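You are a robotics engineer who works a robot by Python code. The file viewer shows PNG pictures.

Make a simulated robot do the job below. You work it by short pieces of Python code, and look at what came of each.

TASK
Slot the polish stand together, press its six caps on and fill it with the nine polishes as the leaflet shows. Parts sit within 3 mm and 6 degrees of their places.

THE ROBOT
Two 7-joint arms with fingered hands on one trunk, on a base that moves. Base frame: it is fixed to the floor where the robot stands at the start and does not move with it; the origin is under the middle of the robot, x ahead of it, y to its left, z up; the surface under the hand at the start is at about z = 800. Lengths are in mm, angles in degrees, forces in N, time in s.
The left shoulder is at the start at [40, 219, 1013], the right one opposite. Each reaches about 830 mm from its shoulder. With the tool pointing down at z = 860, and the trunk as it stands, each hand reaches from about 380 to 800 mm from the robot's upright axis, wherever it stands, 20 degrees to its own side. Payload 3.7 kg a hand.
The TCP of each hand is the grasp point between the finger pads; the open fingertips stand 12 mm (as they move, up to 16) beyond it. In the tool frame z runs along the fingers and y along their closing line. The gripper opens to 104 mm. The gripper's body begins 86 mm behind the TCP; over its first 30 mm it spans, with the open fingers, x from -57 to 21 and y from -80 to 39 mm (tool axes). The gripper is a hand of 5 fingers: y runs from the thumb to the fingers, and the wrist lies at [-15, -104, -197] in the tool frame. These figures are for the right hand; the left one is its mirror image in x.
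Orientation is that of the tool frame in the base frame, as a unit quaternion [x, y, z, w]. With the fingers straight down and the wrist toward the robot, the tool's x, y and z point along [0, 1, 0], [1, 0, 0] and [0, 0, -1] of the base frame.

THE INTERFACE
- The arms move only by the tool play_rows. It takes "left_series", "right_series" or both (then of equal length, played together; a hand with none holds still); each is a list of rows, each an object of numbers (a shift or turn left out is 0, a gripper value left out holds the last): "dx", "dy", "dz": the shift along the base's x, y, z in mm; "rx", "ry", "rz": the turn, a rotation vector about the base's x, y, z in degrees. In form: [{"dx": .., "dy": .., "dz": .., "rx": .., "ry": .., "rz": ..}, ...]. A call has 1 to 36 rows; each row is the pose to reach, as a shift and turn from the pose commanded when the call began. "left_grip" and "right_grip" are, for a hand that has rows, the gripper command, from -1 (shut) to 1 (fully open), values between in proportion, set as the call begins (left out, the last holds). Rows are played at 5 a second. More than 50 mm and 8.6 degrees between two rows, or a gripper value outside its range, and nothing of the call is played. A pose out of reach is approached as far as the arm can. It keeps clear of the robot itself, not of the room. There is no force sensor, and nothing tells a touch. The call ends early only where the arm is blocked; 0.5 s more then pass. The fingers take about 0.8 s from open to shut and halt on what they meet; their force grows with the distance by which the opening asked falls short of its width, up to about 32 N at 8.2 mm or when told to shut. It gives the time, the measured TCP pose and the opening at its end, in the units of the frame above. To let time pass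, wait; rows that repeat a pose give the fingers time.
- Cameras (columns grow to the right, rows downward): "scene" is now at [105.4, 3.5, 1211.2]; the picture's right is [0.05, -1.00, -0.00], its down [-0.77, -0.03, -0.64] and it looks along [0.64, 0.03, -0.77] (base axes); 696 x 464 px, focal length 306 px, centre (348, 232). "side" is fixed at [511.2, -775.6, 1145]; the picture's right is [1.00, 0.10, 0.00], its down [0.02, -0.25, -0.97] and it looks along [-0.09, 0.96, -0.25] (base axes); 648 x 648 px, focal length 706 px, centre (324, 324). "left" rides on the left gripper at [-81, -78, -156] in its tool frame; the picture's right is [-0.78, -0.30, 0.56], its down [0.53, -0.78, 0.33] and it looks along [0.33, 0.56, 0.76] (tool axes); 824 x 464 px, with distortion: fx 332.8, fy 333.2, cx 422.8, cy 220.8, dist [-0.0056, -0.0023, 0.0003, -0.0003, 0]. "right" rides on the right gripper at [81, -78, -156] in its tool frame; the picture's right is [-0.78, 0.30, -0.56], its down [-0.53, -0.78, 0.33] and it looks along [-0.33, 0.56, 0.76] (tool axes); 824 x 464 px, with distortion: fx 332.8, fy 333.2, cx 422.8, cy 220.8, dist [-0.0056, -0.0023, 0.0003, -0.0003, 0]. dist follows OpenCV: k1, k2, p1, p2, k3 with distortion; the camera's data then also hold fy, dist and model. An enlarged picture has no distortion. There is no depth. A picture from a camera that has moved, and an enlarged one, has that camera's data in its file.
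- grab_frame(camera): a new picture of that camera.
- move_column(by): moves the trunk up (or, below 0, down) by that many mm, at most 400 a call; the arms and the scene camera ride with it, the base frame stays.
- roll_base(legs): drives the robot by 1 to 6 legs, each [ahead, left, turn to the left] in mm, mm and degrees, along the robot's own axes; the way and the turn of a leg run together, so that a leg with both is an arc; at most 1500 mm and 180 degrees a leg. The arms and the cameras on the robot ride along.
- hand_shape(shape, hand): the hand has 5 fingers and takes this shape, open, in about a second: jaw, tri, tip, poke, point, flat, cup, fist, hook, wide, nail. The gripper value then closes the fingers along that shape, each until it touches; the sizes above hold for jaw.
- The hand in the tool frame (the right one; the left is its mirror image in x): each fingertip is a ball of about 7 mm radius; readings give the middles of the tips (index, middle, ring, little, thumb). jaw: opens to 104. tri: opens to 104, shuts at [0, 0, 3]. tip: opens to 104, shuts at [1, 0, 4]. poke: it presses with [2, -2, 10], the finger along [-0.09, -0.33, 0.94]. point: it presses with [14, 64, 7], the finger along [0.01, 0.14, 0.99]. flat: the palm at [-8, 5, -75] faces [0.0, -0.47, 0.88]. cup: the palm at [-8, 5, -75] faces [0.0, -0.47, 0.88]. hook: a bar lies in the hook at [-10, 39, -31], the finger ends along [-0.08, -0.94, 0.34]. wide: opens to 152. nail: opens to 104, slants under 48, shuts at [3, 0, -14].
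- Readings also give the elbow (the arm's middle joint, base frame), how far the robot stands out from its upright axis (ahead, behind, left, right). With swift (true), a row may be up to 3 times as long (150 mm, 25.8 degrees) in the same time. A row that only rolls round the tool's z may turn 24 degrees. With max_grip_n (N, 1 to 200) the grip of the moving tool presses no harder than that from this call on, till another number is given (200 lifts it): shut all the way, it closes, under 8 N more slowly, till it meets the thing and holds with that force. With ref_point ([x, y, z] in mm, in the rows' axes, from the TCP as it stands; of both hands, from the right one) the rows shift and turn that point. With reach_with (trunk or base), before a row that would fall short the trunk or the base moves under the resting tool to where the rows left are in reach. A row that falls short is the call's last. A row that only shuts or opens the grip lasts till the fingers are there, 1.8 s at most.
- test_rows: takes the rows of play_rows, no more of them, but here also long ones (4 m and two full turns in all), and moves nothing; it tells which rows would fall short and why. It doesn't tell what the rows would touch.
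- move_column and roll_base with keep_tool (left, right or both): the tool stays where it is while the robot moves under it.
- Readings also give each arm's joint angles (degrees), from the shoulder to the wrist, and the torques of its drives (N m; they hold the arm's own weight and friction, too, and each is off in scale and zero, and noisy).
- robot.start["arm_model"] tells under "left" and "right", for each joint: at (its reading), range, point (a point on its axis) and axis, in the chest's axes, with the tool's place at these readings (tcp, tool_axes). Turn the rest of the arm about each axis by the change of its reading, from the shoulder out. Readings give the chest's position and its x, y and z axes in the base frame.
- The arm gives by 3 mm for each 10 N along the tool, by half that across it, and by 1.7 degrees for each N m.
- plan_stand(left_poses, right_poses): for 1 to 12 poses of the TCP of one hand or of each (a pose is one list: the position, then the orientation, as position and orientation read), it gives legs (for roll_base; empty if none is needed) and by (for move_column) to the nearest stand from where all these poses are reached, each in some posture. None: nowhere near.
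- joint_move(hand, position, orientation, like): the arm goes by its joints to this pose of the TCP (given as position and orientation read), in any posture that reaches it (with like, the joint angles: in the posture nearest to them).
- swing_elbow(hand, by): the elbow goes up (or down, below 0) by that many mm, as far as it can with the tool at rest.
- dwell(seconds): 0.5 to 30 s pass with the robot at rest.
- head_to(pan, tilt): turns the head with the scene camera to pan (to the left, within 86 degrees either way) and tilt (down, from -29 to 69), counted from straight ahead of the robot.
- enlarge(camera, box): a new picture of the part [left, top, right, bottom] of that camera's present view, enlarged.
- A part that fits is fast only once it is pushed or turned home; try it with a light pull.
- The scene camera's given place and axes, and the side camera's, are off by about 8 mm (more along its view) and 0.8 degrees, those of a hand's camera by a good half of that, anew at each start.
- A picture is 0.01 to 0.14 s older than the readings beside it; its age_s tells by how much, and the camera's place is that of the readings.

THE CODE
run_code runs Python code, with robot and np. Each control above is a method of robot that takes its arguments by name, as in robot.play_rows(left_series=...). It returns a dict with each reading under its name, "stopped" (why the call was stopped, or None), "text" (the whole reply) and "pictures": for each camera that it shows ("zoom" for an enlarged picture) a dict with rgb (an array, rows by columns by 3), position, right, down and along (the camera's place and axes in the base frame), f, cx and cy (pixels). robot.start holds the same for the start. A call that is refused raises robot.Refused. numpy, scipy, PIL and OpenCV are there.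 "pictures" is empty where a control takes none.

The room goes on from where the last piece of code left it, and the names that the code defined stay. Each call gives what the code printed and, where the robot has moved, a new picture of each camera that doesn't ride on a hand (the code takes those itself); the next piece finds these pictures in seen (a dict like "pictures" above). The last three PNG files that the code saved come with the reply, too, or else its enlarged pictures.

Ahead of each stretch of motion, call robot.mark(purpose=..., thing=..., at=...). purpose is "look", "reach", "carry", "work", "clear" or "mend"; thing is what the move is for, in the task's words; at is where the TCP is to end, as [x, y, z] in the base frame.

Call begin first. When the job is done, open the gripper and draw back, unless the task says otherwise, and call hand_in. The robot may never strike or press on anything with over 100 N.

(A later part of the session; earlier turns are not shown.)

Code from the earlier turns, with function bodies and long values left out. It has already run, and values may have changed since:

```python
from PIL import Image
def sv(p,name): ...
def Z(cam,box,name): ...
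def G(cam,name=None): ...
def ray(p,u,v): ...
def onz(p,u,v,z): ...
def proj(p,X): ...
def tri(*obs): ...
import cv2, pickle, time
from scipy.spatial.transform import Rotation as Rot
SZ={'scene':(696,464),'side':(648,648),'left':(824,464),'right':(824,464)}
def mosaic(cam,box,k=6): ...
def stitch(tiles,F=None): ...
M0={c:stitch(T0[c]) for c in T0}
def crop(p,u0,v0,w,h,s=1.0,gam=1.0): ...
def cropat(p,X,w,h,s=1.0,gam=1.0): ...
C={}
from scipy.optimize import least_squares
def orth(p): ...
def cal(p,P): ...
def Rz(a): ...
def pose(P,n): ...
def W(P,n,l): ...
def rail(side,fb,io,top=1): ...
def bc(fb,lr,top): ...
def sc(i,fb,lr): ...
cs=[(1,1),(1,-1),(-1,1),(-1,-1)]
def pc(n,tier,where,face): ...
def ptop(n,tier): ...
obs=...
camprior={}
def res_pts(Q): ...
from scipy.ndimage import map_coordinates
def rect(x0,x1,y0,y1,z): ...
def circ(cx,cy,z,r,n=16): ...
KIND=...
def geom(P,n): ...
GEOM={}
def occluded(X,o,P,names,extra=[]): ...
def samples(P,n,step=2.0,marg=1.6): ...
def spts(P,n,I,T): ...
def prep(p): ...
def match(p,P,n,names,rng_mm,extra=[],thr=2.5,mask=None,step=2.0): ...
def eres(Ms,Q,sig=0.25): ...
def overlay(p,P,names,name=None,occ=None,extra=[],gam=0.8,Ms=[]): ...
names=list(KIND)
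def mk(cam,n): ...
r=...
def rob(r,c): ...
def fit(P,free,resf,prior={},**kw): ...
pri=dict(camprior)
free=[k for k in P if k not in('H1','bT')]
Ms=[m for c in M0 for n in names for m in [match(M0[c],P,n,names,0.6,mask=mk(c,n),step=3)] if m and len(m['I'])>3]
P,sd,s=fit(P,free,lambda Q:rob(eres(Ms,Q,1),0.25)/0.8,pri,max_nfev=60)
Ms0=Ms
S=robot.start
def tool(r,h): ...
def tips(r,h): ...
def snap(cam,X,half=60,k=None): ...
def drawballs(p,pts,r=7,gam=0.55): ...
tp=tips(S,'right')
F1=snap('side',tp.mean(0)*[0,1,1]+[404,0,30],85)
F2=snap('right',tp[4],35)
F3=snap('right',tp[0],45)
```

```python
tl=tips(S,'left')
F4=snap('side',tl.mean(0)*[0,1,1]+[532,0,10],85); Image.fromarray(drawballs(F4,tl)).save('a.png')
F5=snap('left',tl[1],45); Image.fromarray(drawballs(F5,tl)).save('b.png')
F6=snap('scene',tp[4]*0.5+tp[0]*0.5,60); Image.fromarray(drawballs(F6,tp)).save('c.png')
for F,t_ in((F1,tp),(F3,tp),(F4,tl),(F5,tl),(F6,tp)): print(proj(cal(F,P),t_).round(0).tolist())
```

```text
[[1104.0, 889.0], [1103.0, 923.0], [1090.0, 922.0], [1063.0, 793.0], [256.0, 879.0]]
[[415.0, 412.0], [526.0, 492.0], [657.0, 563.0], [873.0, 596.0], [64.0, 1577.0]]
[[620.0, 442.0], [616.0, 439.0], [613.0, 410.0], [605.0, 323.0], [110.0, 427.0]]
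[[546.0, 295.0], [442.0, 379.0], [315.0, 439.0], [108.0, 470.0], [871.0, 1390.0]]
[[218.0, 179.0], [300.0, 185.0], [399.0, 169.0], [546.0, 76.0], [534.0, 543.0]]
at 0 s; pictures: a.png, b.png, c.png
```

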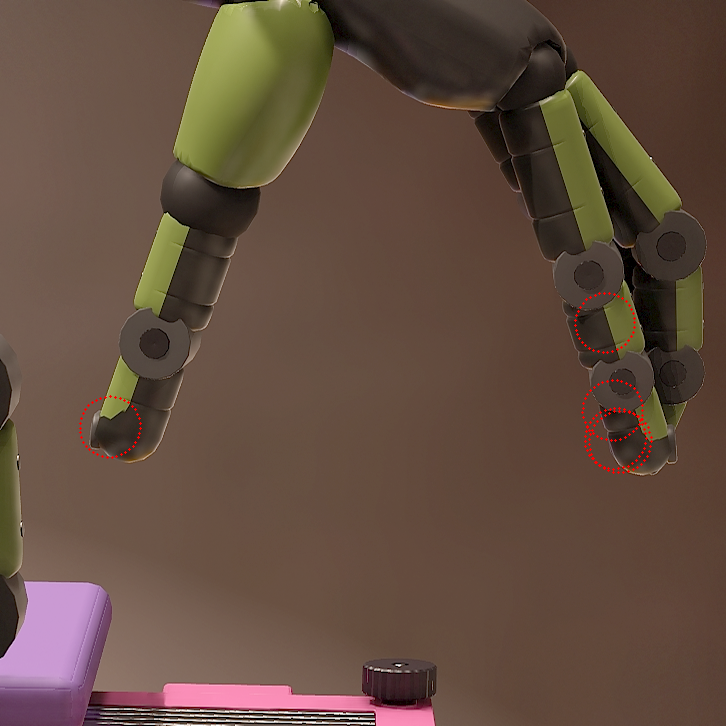

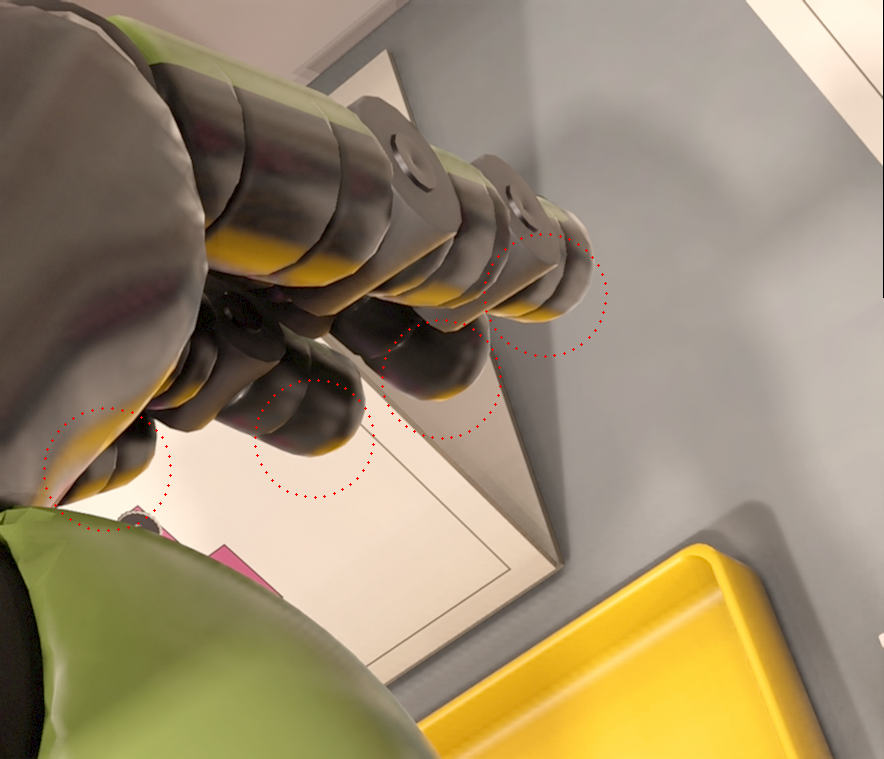

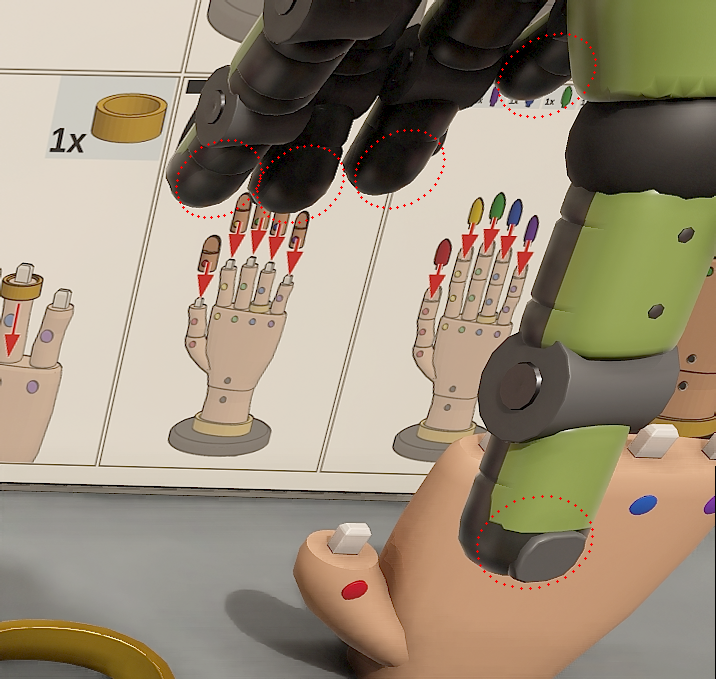

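```python
nom=np.array([[6.2,58.3,2.8],[-11,58.8,4.1],[-27.8,59.2,0],[-43,57,-19.1],[0,-59.2,2.2]])
def tipsn(r,h,nom): R,t=tool(r,h); return (nom*([-1,1,1] if h=='left' else 1))@R.T+t
tR,tL=tipsn(S,'right',nom),tipsn(S,'left',nom)
BO=[]
for F,t_,d in [(F1,tR,{4:[(289,936),(325,923),(339,897),(255,925)],2:[(1076,920),(1090,962),(1126,977)],3:[(1050,810),(1094,842)]}),
 (F4,tL,{4:[(132,462),(155,452),(164,432),(112,455)],0:[(609,440),(620,466),(643,474)]}),
 (F3,tR,{0:[(367,380),(385,425),(425,444)],1:[(477,465),(495,512),(537,527),(580,508)],2:[(606,530),(622,570),(662,587)]}),
 (F5,tL,{0:[(591,262),(575,305),(535,322)],1:[(490,345),(472,385),(435,400),(395,385)],2:[(364,400),(350,438),(313,455)],3:[(156,430),(140,470)]}),
 (F6,tR,{0:[(166,178),(175,200),(198,208)],1:[(250,188),(262,206),(285,213)],2:[(343,168),(352,187),(376,195)],4:[(459,535),(470,562),(495,575)]})]:
    for j,l in d.items():
        for u,v in l: BO.append((F,t_[j],j,u,v))
def bres(Q):
    cc={}; out=[]
    for F,X,j,u,v in BO:
        if id(F) not in cc: cc[id(F)]=cal(F,Q)
        o,d=ray(cc[id(F)],u,v); out.append(np.linalg.norm(np.cross(X-o,d))-(Q['rT'] if j==4 else Q['rF']))
    return np.array(out)
P.update(rT=7.,rF=6.5); free=[k for k in P if k not in('H1','bT')]
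P,sd,s=fit(P,free,lambda Q:np.concatenate([rob(eres(Ms0,Q,1),0.25)/0.8,bres(Q)/0.6]),pri,max_nfev=60)
print(np.median(np.abs(eres(Ms0,P,1))),bres(P).round(1))
print({k:(round(P[k],2),round(sd[k],2)) for k in free})
C['s4']=cropat(M0['scene'],[470,-160,825],1000,1000,1.05,0.8); sv(C['s4'],'a.png')
C['r4']=cropat(M0['right'],[460,-170,825],1500,1900,0.6,0.8); sv(C['r4'],'b.png')
C['d4']=cropat(M0['side'],[490,-160,825],2300,950,0.55,0.8); sv(C['d4'],'c.png')
```

```text
0.07375034818456255 [ 0.1  0.  -0.4 -0.  -0.2  0.3  0.3 -0.3 -0.7  0.2  0.4  0.2 -0.2  0.8  0.5  0.3 -0.2 -0.   0.2 -0.2  0.1  0.2  0.1 -0.  -0.  -0.3 -0.2  0.2  0.2
  0.3  0.3  0.1 -0.3  0.2 -0.1 -0.6 -0.8 -1.   0.2  0.3  0.2  0.1 -0.3 -0.2  0.5  0.3 -0.  -0.3 -0.1  0. ]
{'z0': (801.85, 0.43), 'bx': (392.79, 0.27), 'by': (-11.82, 0.27), 'ba': (0.45, 0.06), 'bLx': (151.19, 0.2), 'bLy': (163.06, 0.2), 'Yg': (63.96, 0.07), 'Wr': (13.99, 0.07), 'Lr': (146.53, 0.3), 'Hr': (12.0, 0.11), 'TL': (45.93, 0.06), 'SH': (30.0, 0.03), 'tw': (19.47, 0.14), 'th': (19.96, 0.19), 'uw': (9.54, 0.15), 'uh': (14.0, 0.21), 'pt': (3.88, 0.05), 'pRx': (571.56, 0.31), 'pRy': (-6.86, 0.25), 'pRa': (4.88, 0.07), 'pRz': (801.14, 0.4), 'pLx': (566.85, 0.3), 'pLy': (48.87, 0.26), 'pLa': (4.84, 0.07), 'sz': (817.21, 0.43), 'sL': (155.76, 0.18), 'sW': (39.75, 0.06), 'st': (3.57, 0.07), 'slw': (5.03, 0.12), 'sll': (20.93, 0.34), 'slk': (11.09, 0.35), 'hd': (30.35, 0.11), 'hs': (37.94, 0.11), 's0x': (330.03, 0.32), 's0y': (183.2, 0.41), 's0a': (-0.72, 0.09), 's1x': (385.01, 0.31), 's1y': (182.5, 0.37), 's1a': (-0.72, 0.08), 's2x': (439.85, 0.3), 's2y': (181.82, 0.35), 's2a': (-0.7, 0.07), 's3x': (494.85, 0.3), 's3y': (181.11, 0.35), 's3a': (-0.74, 0.07), 's4x': (549.84, 0.32), 's4y': (180.5, 0.35), 's4a': (-0.71, 0.07), 's5x': (604.78, 0.35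), 's5y': (179.84, 0.36), 's5a': (-0.69, 0.09), 'c_scene0': (-4.97, 0.66), 'c_scene1': (7.86, 0.44), 'c_scene2': (-10.89, 0.45), 'c_scene3': (-0.04, 0.04), 'c_scene4': (-0.37, 0.06), 'c_scene5': (-0.19, 0.04), 'c_side0': (-0.01, 0.71), 'c_side1': (3.31, 0.51), 'c_side2': (-0.29, 0.86), 'c_side3': (-0.43, 0.03), 'c_side4': (0.06, 0.05), 'c_side5': (-0.15, 0.03), 'c_left0': (1.11, 0.43), 'c_left1': (2.44, 0.52), 'c_left2': (-8.86, 0.36), 'c_left3': (0.18, 0.09), 'c_left4': (0.16, 0.07), 'c_left5': (0.22, 0.05), 'c_right0': (-1.96, 0.44), 'c_right1': (3.49, 0.41), 'c_right2': (1.48, 0.55), 'c_right3': (0.09, 0.06), 'c_right4': (-0.17, 0.07), 'c_right5': (-0.34, 0.04), 'gt': (6.72, 0.08), 'rT': (7.74, 0.29), 'rF': (6.9, 0.23)}
at 0 s; pictures: a.png, b.png, c.png
```

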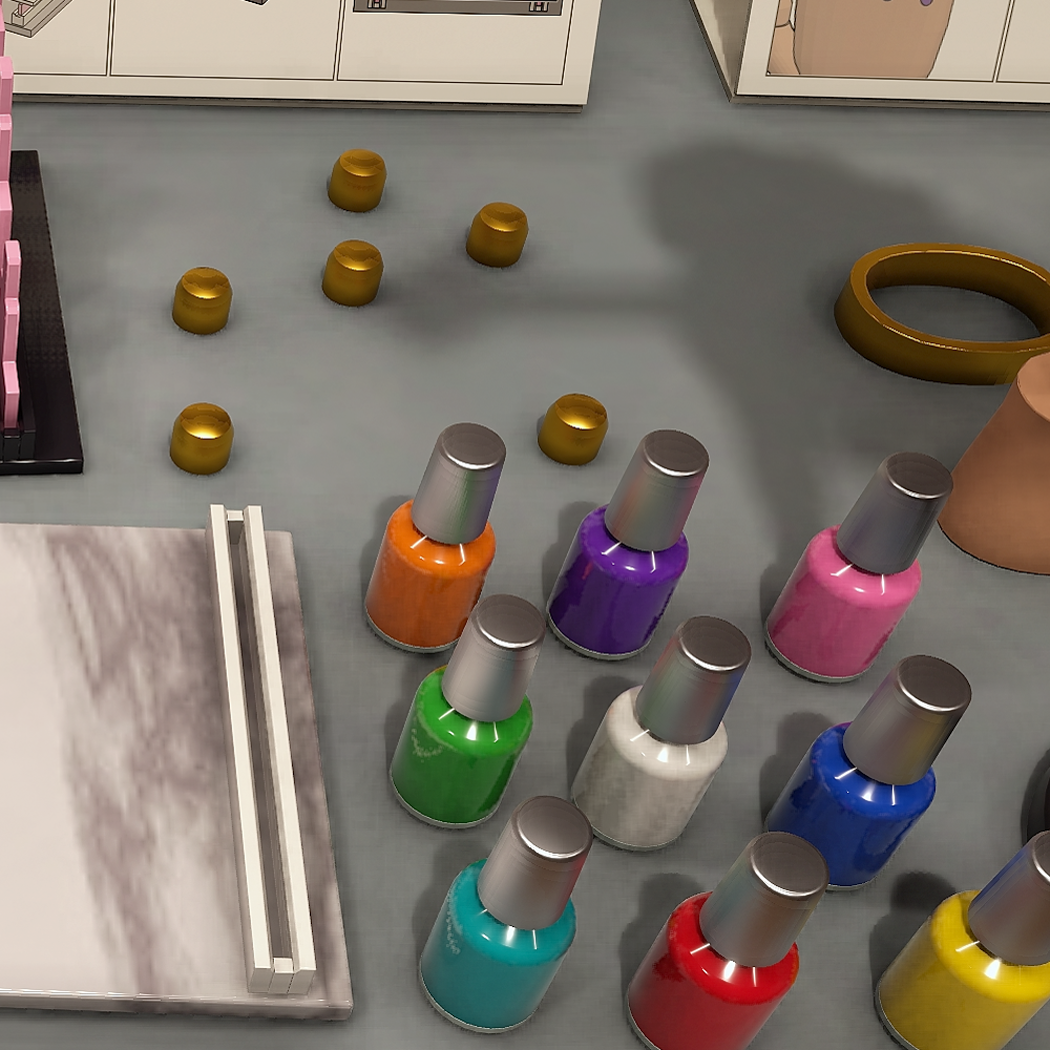

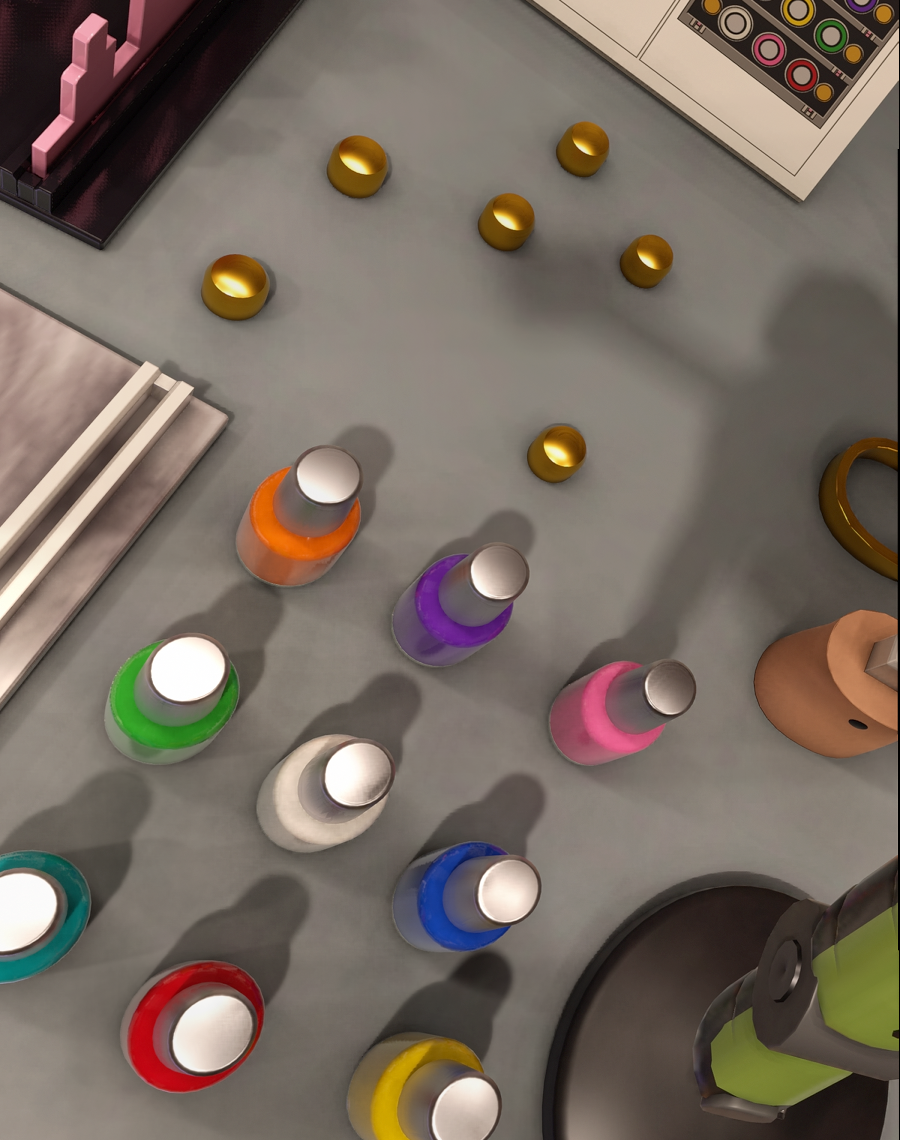

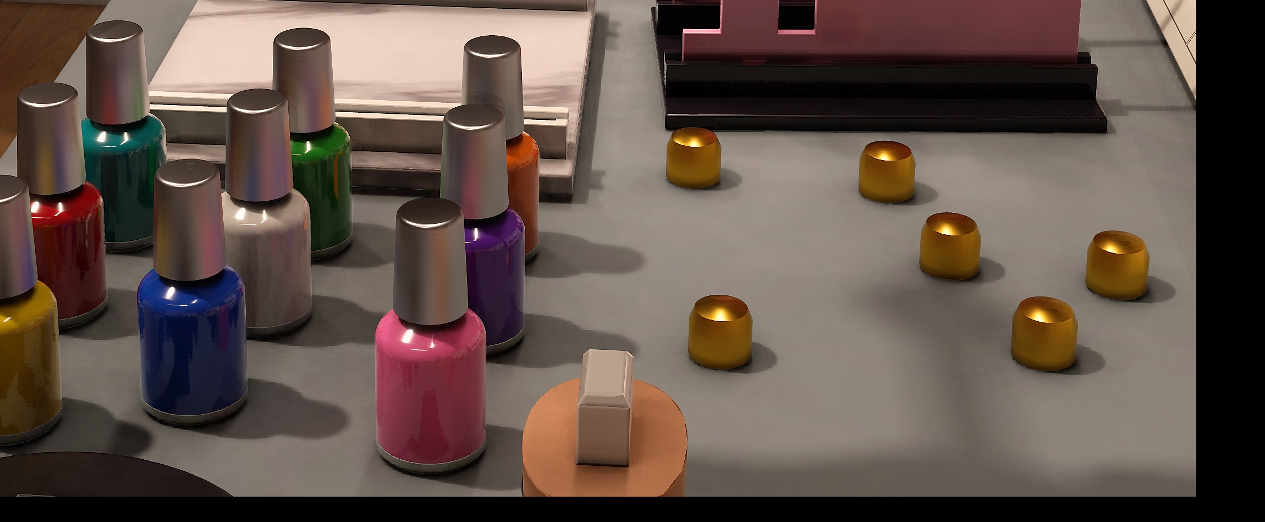

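```python
for k,c in [('s4','scene'),('r4','right'),('d4','side')]: C[k]['cam']=c
s4,r4,d4=[cal(C[k],P) for k in('s4','r4','d4')]
BOT={}
for n,a,b,c in [('orange',(472,446),(328,475),(492,45)),('purple',(675,453),(498,572),(473,115)),('pink',(919,476),(670,688),(429,211)),('green',(510,621),(189,668),(301,38)),('white',(714,643),(359,773),(257,99)),('blue',(933,684),(508,890),(188,171)),('teal',(555,826),(18,910),(115,30)),('red',(789,864),(213,1033),(47,93)),('yellow',None,(465,1108),(0,187))]:
    o=[(q,*uv) for q,uv in((s4,a),(r4,b),(d4,c)) if uv]; X,e=tri(*o); BOT[n]=X; print(n,X,e)
CAP=[]
for a,b,c in [((202,420),(237,277),(693,137)),((204,283),(360,156),(887,150)),((356,256),(511,212),(950,222)),((360,164),(586,140),(1118,242)),((501,218),(652,253),(1044,309)),((580,410),(563,444),(720,307))]:
    X,e=tri((s4,*a),(r4,*b),(d4,*c)); CAP.append(X); print(X,e)
R0=np.array([[0,1,0],[1,0,0],[0,0,-1.]]).T
def Rt(yaw,rx=0,ry=0): return Rot.from_rotvec(np.radians([rx,ry,0])).as_matrix()@Rz(yaw)@R0
def Qt(*a): return Rot.from_matrix(Rt(*a)).as_quat().round(5).tolist()
AM=S['arm_model']
def fk(h,q):
    m=AM[h]; R=np.eye(3);t=np.zeros(3); pts=[]
    for i in range(7):
        a=np.array(m['axis'][i]);p=np.array(m['point'][i]); pts.append(R@p+t)
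        Ri=Rot.from_rotvec(a/np.linalg.norm(a)*np.radians(q[i]-m['at'][i])).as_matrix()
        t=R@(p-Ri@p)+t; R=R@Ri
    return R@np.array(m['tool_axes']).T,R@np.array(m['tcp'])+t,np.array(pts)
def ik(h,X,R,chest,q0=None):
    m=AM[h]; rg=np.array(m['range']); q0=np.array(q0 if q0 is not None else m['at']); mid=rg.mean(1); hw=(rg[:,1]-rg[:,0])/2
    def f(q):
        Rq,t,_=fk(h,q); return np.concatenate([t+chest-X,200*Rot.from_matrix(Rq@R.T).as_rotvec(),0.5*((q-mid)/hw)**3])
    s=least_squares(f,np.clip(q0,rg[:,0]+.1,rg[:,1]-.1),bounds=(rg[:,0],rg[:,1])); 
    return s.x,np.linalg.norm(s.fun[:6]),np.minimum(s.x-rg[:,0],rg[:,1]-s.x).min(),fk(h,s.x)[2]+chest
KP=[('right',[607,-4,880],95),('right',[607,-4,930],95),('right',[429,-76,883],90),('left',[603,52,880],-85),('left',[429,52,883],-90),('left',[429,52,960],-90),
('left',[330,183,817],0),('left',[605,180,817],0),('left',[347,-12,832],0),('left',[347,-12,900],0),('left',[439,-12,950],0),('left',[385,136,817],-90),('left',[347,-58,852],-90),('left',[439,-58,950],-90),
('right',[600,-120,810],45),('right',[347,52,862],90),('right',[347,-76,862],45),('right',[330,-130,850],45),('right',[439,26,990],45),('right',[347,26,930],45)]
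for ch in ([2,0,1013],[2,0,1133],[-80,0,1013],[-80,0,1113]):
    print(ch,[(round(e,1),int(mg)) for h,X,y in KP for q,e,mg,_ in [ik(h,np.array(X),Rt(y),np.array(ch))]])
print(robot.plan_stand(left_poses=[X+Qt(y) for h,X,y in KP if h=='left'],right_poses=[X+Qt(y) for h,X,y in KP if h=='right'])['text'])
```

```text
orange [ 446.8  -126.81  867.27] [0. 0. 0.]
purple [ 446.57 -177.38  867.41] [0.1 0.1 0. ]
pink [ 441.67 -236.5   867.29] [0.1 0.2 0.1]
green [ 388.9  -127.07  867.27] [0.  0.2 0.2]
white [ 384.42 -173.09  867.47] [0.  0.1 0.1]
blue [ 374.98 -220.08  867.23] [0.2 0.1 0.1]
teal [ 331.47 -127.58  867.44] [0.2 0.3 0.2]
red [ 323.96 -175.05  867.47] [0.1 0.2 0.2]
yellow [ 328.31 -234.19  867.21] [0. 0.]
[507.71 -69.72 813.83] [0.6 0.4 0.3]
[570.1  -73.71 813.89] [0.3 0.4 0.1]
[ 585.84 -123.07  814.07] [0.1 0.2 0.2]
[ 634.54 -129.72  813.39] [0.4 0.7 0.4]
[ 607.66 -172.73  813.62] [0.3 0.3 0.1]
[ 517.28 -181.23  814.24] [0.4 0.5 0.5]
[2, 0, 1013] [(np.float64(35.0), 0), (np.float64(139.6), 0), (np.float64(80.5), 0), (np.float64(0.0), 32), (np.float64(0.0), 41), (np.float64(0.0), 36), (np.float64(28.9), 0), (np.float64(0.0), 43), (np.float64(0.0), 14), (np.float64(0.0), 16), (np.float64(0.0), 31), (np.float64(0.0), 28), (np.float64(0.0), 30), (np.float64(0.0), 40), (np.float64(16.2), 0), (np.float64(18.7), 0), (np.float64(0.0), 5), (np.float64(0.0), 0), (np.float64(0.0), 29), (np.float64(0.0), 17)]
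[2, 0, 1133] [(np.float64(35.7), 0), (np.float64(35.7), 0), (np.float64(52.7), 0), (np.float64(0.0), 37), (np.float64(0.0), 41), (np.float64(0.0), 40), (np.float64(5.6), 0), (np.float64(0.0), 49), (np.float64(0.0), 18), (np.float64(0.0), 14), (np.float64(0.0), 29), (np.float64(0.0), 33), (np.float64(0.0), 31), (np.float64(0.0), 43), (np.float64(13.5), 0), (np.float64(7.1), 0), (np.float64(0.0), 6), (np.float64(0.0), 2), (np.float64(0.0), 32), (np.float64(0.0), 13)]
[-80, 0, 1013] [(np.float64(61.3), 0), (np.float64(63.9), 0), (np.float64(102.1), 0), (np.float64(30.2), 5), (np.float64(0.0), 37), (np.float64(0.0), 31), (np.float64(0.0), 8), (np.float64(0.0), 47), (np.float64(0.0), 27), (np.float64(0.0), 30), (np.float64(0.0), 33), (np.float64(0.0), 40), (np.float64(0.0), 43), (np.float64(0.0), 32), (np.float64(45.5), 0), (np.float64(50.6), 0), (np.float64(0.0), 22), (np.float64(0.0), 17), (np.float64(0.0), 14), (np.float64(0.0), 33)]
[-80, 0, 1113] [(np.float64(60.8), 0), (np.float64(60.3), 0), (np.float64(80.5), 0), (np.float64(28.9), 5), (np.float64(0.0), 43), (np.float64(0.0), 38), (np.float64(0.0), 12), (np.float64(0.0), 46), (np.float64(0.0), 28), (np.float64(0.0), 27), (np.float64(0.0), 35), (np.float64(0.0), 46), (np.float64(0.0), 43), (np.float64(0.0), 35), (np.float64(43.6), 0), (np.float64(38.5), 0), (np.float64(0.0), 22), (np.float64(0.0), 18), (np.float64(0.0), 20), (np.float64(0.0), 29)]
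legs: [[75.0, -150.0, 0.0], [0.0, 0.0, 15.0]]
by: 200.0
at 0 s; pictures: scene, side
```

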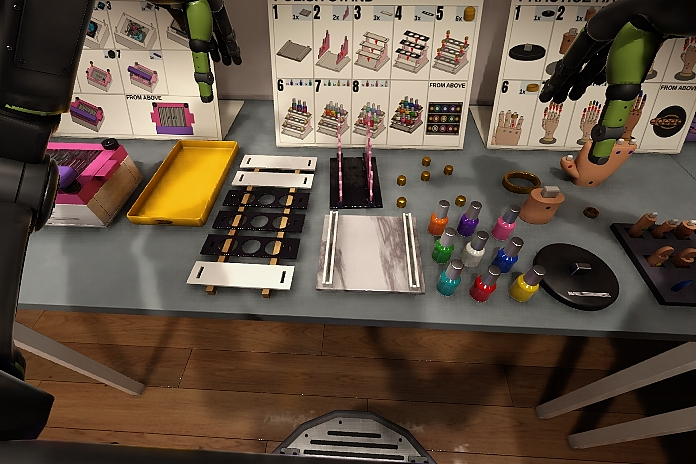

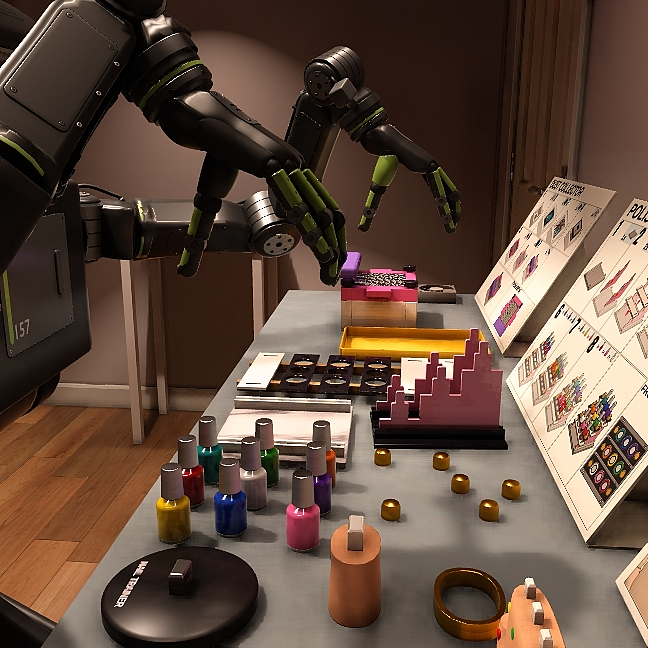

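```python
def ikm(h,X,R,ch,q0s):
    best=None
    for q0 in q0s:
        q,e,mg,pts=ik(h,np.array(X,float),R,np.array(ch,float),q0)
        sc_=-e*10+mg if e>0.3 else mg
        if best is None or sc_>best[0]: best=(sc_,q,e,mg,pts)
    return best
qa=[[60,30,-40,80,55,-90,38],[40,40,-60,70,60,-60,100],[60,60,-40,110,60,-90,0]]
qb=[[96,50,-47,119,-98,110,-119],[50,40,-60,70,-120,70,-100]]
L=[([603,52,880],-85,0),([607,-4,880],-85,0),([607,-4,880],-85,-15),([429,-76,883],-90,0),([330,183,817],0,0),([330,183,900],0,0),([605,180,817],0,0),([347,-12,832],0,0),([347,-12,900],0,0),([385,136,817],-90,0),([347,-58,852],-90,0)]
for ch in ([2,0,1013],[2,0,1113],[2,0,1213],[-50,0,1013],[-50,0,1113],[-50,0,1213],[-90,0,1063]):
    print(ch,[int(ikm('left',X,Rt(y,0,p_),ch,qa)[0]) for X,y,p_ in L])
RR=[[635,-130,810],[508,-70,810],[347,52,862],[347,-76,862],[439,52,922],[324,-175,855],[328,-234,855],[347,26,930],[439,26,990]]
for ch in ([2,0,1013],[2,0,1163],[-50,0,1113]):
  for y in (0,30,60,90):
    print(ch,y,'flip',[int(ikm('right',X,Rt(y),ch,qb)[0]) for X in RR],'nat',[int(ikm('right',X,Rt(y),ch,qa)[0]) for X in RR])
print(ikm('right',[508,-70,810],Rt(30),[2,0,1013],qb)[1],ikm('right',[508,-70,810],Rt(30),[2,0,1013],qa)[1])
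```

```text
[2, 0, 1013] [32, 28, 39, 40, -288, -156, 43, 14, 16, 28, 30]
[2, 0, 1113] [38, 29, 39, 41, -137, -289, 48, 16, 14, 31, 31]
[2, 0, 1213] [33, 24, 36, 39, 9, -69, 53, 19, 19, 41, 38]
[-50, 0, 1013] [-98, -177, 28, 36, 2, 5, 46, 22, 24, 41, 41]
[-50, 0, 1113] [-83, -164, 28, 36, 6, 2, 52, 24, 22, 44, 42]
[-50, 0, 1213] [-177, -259, 23, 35, 17, 7, 46, 22, 24, 52, 43]
[-90, 0, 1063] [-343, -421, -85, 32, 11, 10, 46, 30, 30, 43, 43]
[2, 0, 1013] 0 flip [46, 34, 21, 3, 32, -284, -256, 20, 32] nat [44, 34, 21, 3, 32, -284, -256, 20, 30]
[2, 0, 1013] 30 flip [6, 36, 16, 2, 35, -149, -30, 16, 38] nat [51, 36, 16, 2, 35, -149, -30, 16, 38]
[2, 0, 1013] 60 flip [-685, -158, 19, 9, 14, -75, -380, 20, 9] nat [45, 46, 19, 9, 41, 5, 9, 20, 43]
[2, 0, 1013] 90 flip [-417, -839, -186, -516, -589, -805, -1067, -223, -650] nat [13, 41, 29, 21, 42, 16, 21, 30, 36]
[2, 0, 1163] 0 flip [34, 20, 22, 6, 29, -126, -94, 16, 31] nat [46, 37, 20, 6, 29, -126, -94, 16, 31]
[2, 0, 1163] 30 flip [6, 28, 19, 6, 33, 0, 3, 12, 29] nat [48, 44, 19, 6, 33, 0, 3, 12, 29]
[2, 0, 1163] 60 flip [-591, -73, 22, 13, 23, 0, -192, 16, 16] nat [42, 53, 22, 13, 38, 9, 13, 16, 35]
[2, 0, 1163] 90 flip [-361, -272, -32, -184, -433, -490, -795, -151, -556] nat [-117, 48, 32, 24, 44, 20, 24, 26, 46]
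[-50, 0, 1113] 0 flip [41, 31, 27, 12, 31, 2, 3, 24, 36] nat [40, 40, 27, 12, 32, 2, 3, 24, 33]
[-50, 0, 1113] 30 flip [-121, 35, 25, 13, 40, 6, 9, 21, 42] nat [41, 53, 25, 13, 41, 6, 9, 21, 42]
[-50, 0, 1113] 60 flip [-796, -267, 30, 12, 7, -48, -304, 26, 3] nat [-31, 52, 30, 21, 43, 16, 20, 26, 47]
[-50, 0, 1113] 90 flip [-532, -345, -281, -435, -678, -683, -955, -404, -799] nat [-390, 42, 41, 33, 39, 28, 33, 37, 40]
[  95.15   38.24  -97.83  107.42 -114.14   56.99 -131.98] [ 81.45  38.07 -80.53 107.42  60.94 -67.36  42.15]
at 0 s; pictures: none, as the robot has not moved
```

```python
from scipy.interpolate import CubicSpline, PchipInterpolator
from scipy.spatial.transform import Slerp
CMD={h:tool(S,h) for h in('left','right')}
LAST=S; LOG=[]
def gw(w): return float(np.clip(2*w/104-1,-1,1))
def path(h,wps,v=170,w=32,vend=None,blend=25,nmin=2):
    """wps: list of (pos,R or None). rounded polyline, eased timing"""
    R0_,t0=CMD[h]; ps=[t0]+[np.array(p,float) for p,_ in wps]; Rs=[R0_]
    for _,R in wps: Rs.append(Rs[-1] if R is None else R)
    d=[max(np.linalg.norm(ps[i+1]-ps[i])/v,np.degrees(Rot.from_matrix(Rs[i+1]@Rs[i].T).magnitude())/w,1e-4) for i in range(len(wps))]
    s=np.concatenate([[0],np.cumsum(d)]); ps=np.array(ps); rv=np.array([Rot.from_matrix(R@R0_.T).as_rotvec() for R in Rs])
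    Y=np.hstack([ps,np.degrees(rv)]); 
    def at(x):
        y=np.array([np.interp(x,s,Y[:,k]) for k in range(6)])
        for i in range(1,len(s)-1):
            b=min(blend/v,d[i-1]*0.45,d[i]*0.45)
            if abs(x-s[i])<b:
                u=(x-s[i]+b)/(2*b); A=Y[i]+(Y[i-1]-Y[i])*b/d[i-1]; B=Y[i]+(Y[i+1]-Y[i])*b/d[i]
                y=(1-u)**2*A+2*u*(1-u)*Y[i]+u*u*B
        return y
    T=s[-1]; ta=min(0.4,T); n=max(nmin,int(np.ceil((T+ta)/0.2)))
    tt=np.linspace(0,1,401); a=min(0.5,ta/(T+ta)); vel=np.minimum(1,np.minimum(tt/a,(1-tt)/a)); cum=np.concatenate([[0],np.cumsum((vel[1:]+vel[:-1])/2)]); cum/=cum[-1]
    rows=[]
    for k in range(1,n+1):
        y=at(np.interp(k/n,tt,cum)*T); y[:3]-=t0
        rows.append(dict(zip(['dx','dy','dz','rx','ry','rz'],[round(float(x),3) for x in y])))
    return rows
def endpose(h,row):
    R,t=CMD[h]; return Rot.from_rotvec(np.radians([row['rx'],row['ry'],row['rz']])).as_matrix()@R, t+[row['dx'],row['dy'],row['dz']]
def rep(r,h):
    R,t=tool(r,h); Rc,tc=CMD[h]
    print(h,'t',r['time_s'],'pos',t,'err',(t-tc).round(1),'rot',np.degrees(Rot.from_matrix(R@Rc.T).as_rotvec()).round(2),'w',r[h+'_width'],'q',np.round(r[h+'_joint angles']).tolist(),'chest',r['chest position'],'STOP' if r['stopped'] else '',r['stopped'] or '')
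def play(h,rows,grip=None,quiet=False,**kw):
    global LAST
    a={h+'_series':rows}
    if grip is not None: a[h+'_grip']=grip
    r=robot.play_rows(**a,**kw); LAST=r; CMD[h]=endpose(h,rows[-1]); LOG.append((h,CMD[h],r))
    if not quiet or r['stopped']: rep(r,h)
    if r['stopped']: print(r['text']); raise RuntimeError('stopped')
    return r
def go(h,wps,grip=None,hold=0,**kw):
    pk={k:kw.pop(k) for k in('v','w','blend','nmin') if k in kw}
    rows=path(h,wps,**pk); rows+=[rows[-1]]*hold
    return play(h,rows,grip,**kw)
ZERO=dict(dx=0,dy=0,dz=0,rx=0,ry=0,rz=0)
def test(h,wps,**kw):
    print(robot.test_rows(**{h+'_series':path(h,wps,**kw)})['text'][:600])
gL=W(P,'pL',[38,0,0]); gL[2]=879; print(gL)
RL=Rt(P['pLa']-90)
test('left',[(gL+[0,0,75],RL),(gL,RL)])
robot.mark(purpose='reach',thing='left side panel',at=gL.tolist())
r=robot.hand_shape(shape='tri',hand='left'); LAST=r; print(r['left_fingertips'],r['left_width']); rep(r,'left')
```

```text
[604.72  52.08 879.  ]
every row is in reach
left fingertips at the last pose, as now bent (base frame): [[603.0, -6.0, 877.0], [620.0, -6.0, 876.0], [637.0, -5.0, 880.0], [652.0, -1.0, 899.0], [599.0, 111.0, 878.0]]
[[-8.4, 57.5, 2.2], [10.2, 59.2, 4.2], [24.8, -7.9, -50.4], [35.7, -9.6, -55.4], [0.0, -58.6, 2.3]] 101.8
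left t 0.9 pos [ 532.4  211.8 1023.7] err [ 0.1 -0.3  0. ] rot [0. 0. 0.] w 101.8 q [85.0, 34.0, -39.0, 96.0, 56.0, -113.0, 39.0] chest [2.2, 1.0, 1012.6]
at 1 s; pictures: scene, side
```

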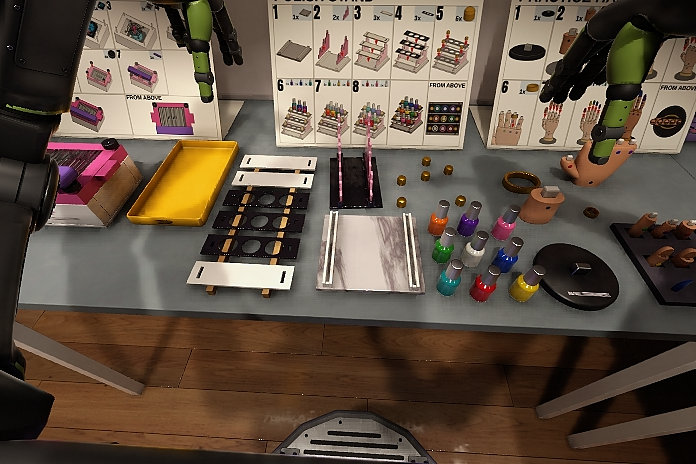

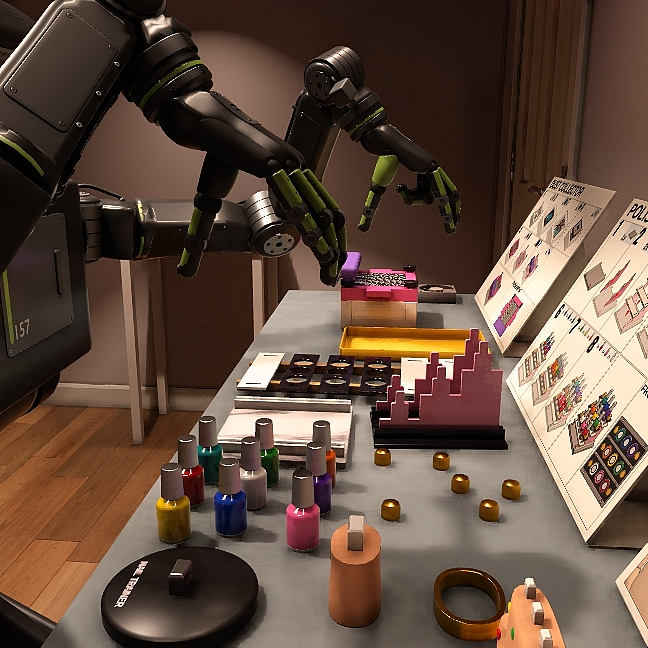

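```python
gL=W(P,'pL',[46,0,0]); gL[2]=879
robot.mark(purpose='reach',thing='left side panel',at=gL.tolist())
r=go('left',[(gL+[0,0,66],RL)],grip=gw(20))
print(r['left_fingertips'])
def look(cam,X,half,shot=None):
    m=snap(cam,X,half)
    if shot: m['shot']=shot
    return m
A=look('scene',gL+[0,0,60],90); B=look('side',gL+[0,0,60],100); Cc=look('left',gL+[-30,0,20],80)
tl=tips(r,'left')
for m,nm in((A,'a.png'),(B,'b.png'),(Cc,'c.png')):
    m2=dict(m); m2['rgb']=drawballs(m,tl,gam=0.7); overlay(m2,P,['pL','pR'],nm,gam=1)
    print(m['rgb'].shape)
```

```text
left t 4.7 pos [613.2  52.3 943.7] err [ 0.5 -0.5 -1.3] rot [-0.11 -0.    0.09] w 19.3 q [91.0, 6.0, -45.0, 35.0, 84.0, -95.0, -56.0] chest [2.3, -0.0, 1013.8]  
[[-8.0, 16.8, 3.3], [9.1, 16.5, 4.1], [24.8, -7.0, -55.7], [37.4, -7.5, -62.0], [-0.5, -17.8, 3.2]]
(606, 697, 3)
(1009, 1009, 3)
(1451, 1460, 3)
at 5 s; pictures: scene, side, a.png, b.png, c.png
```

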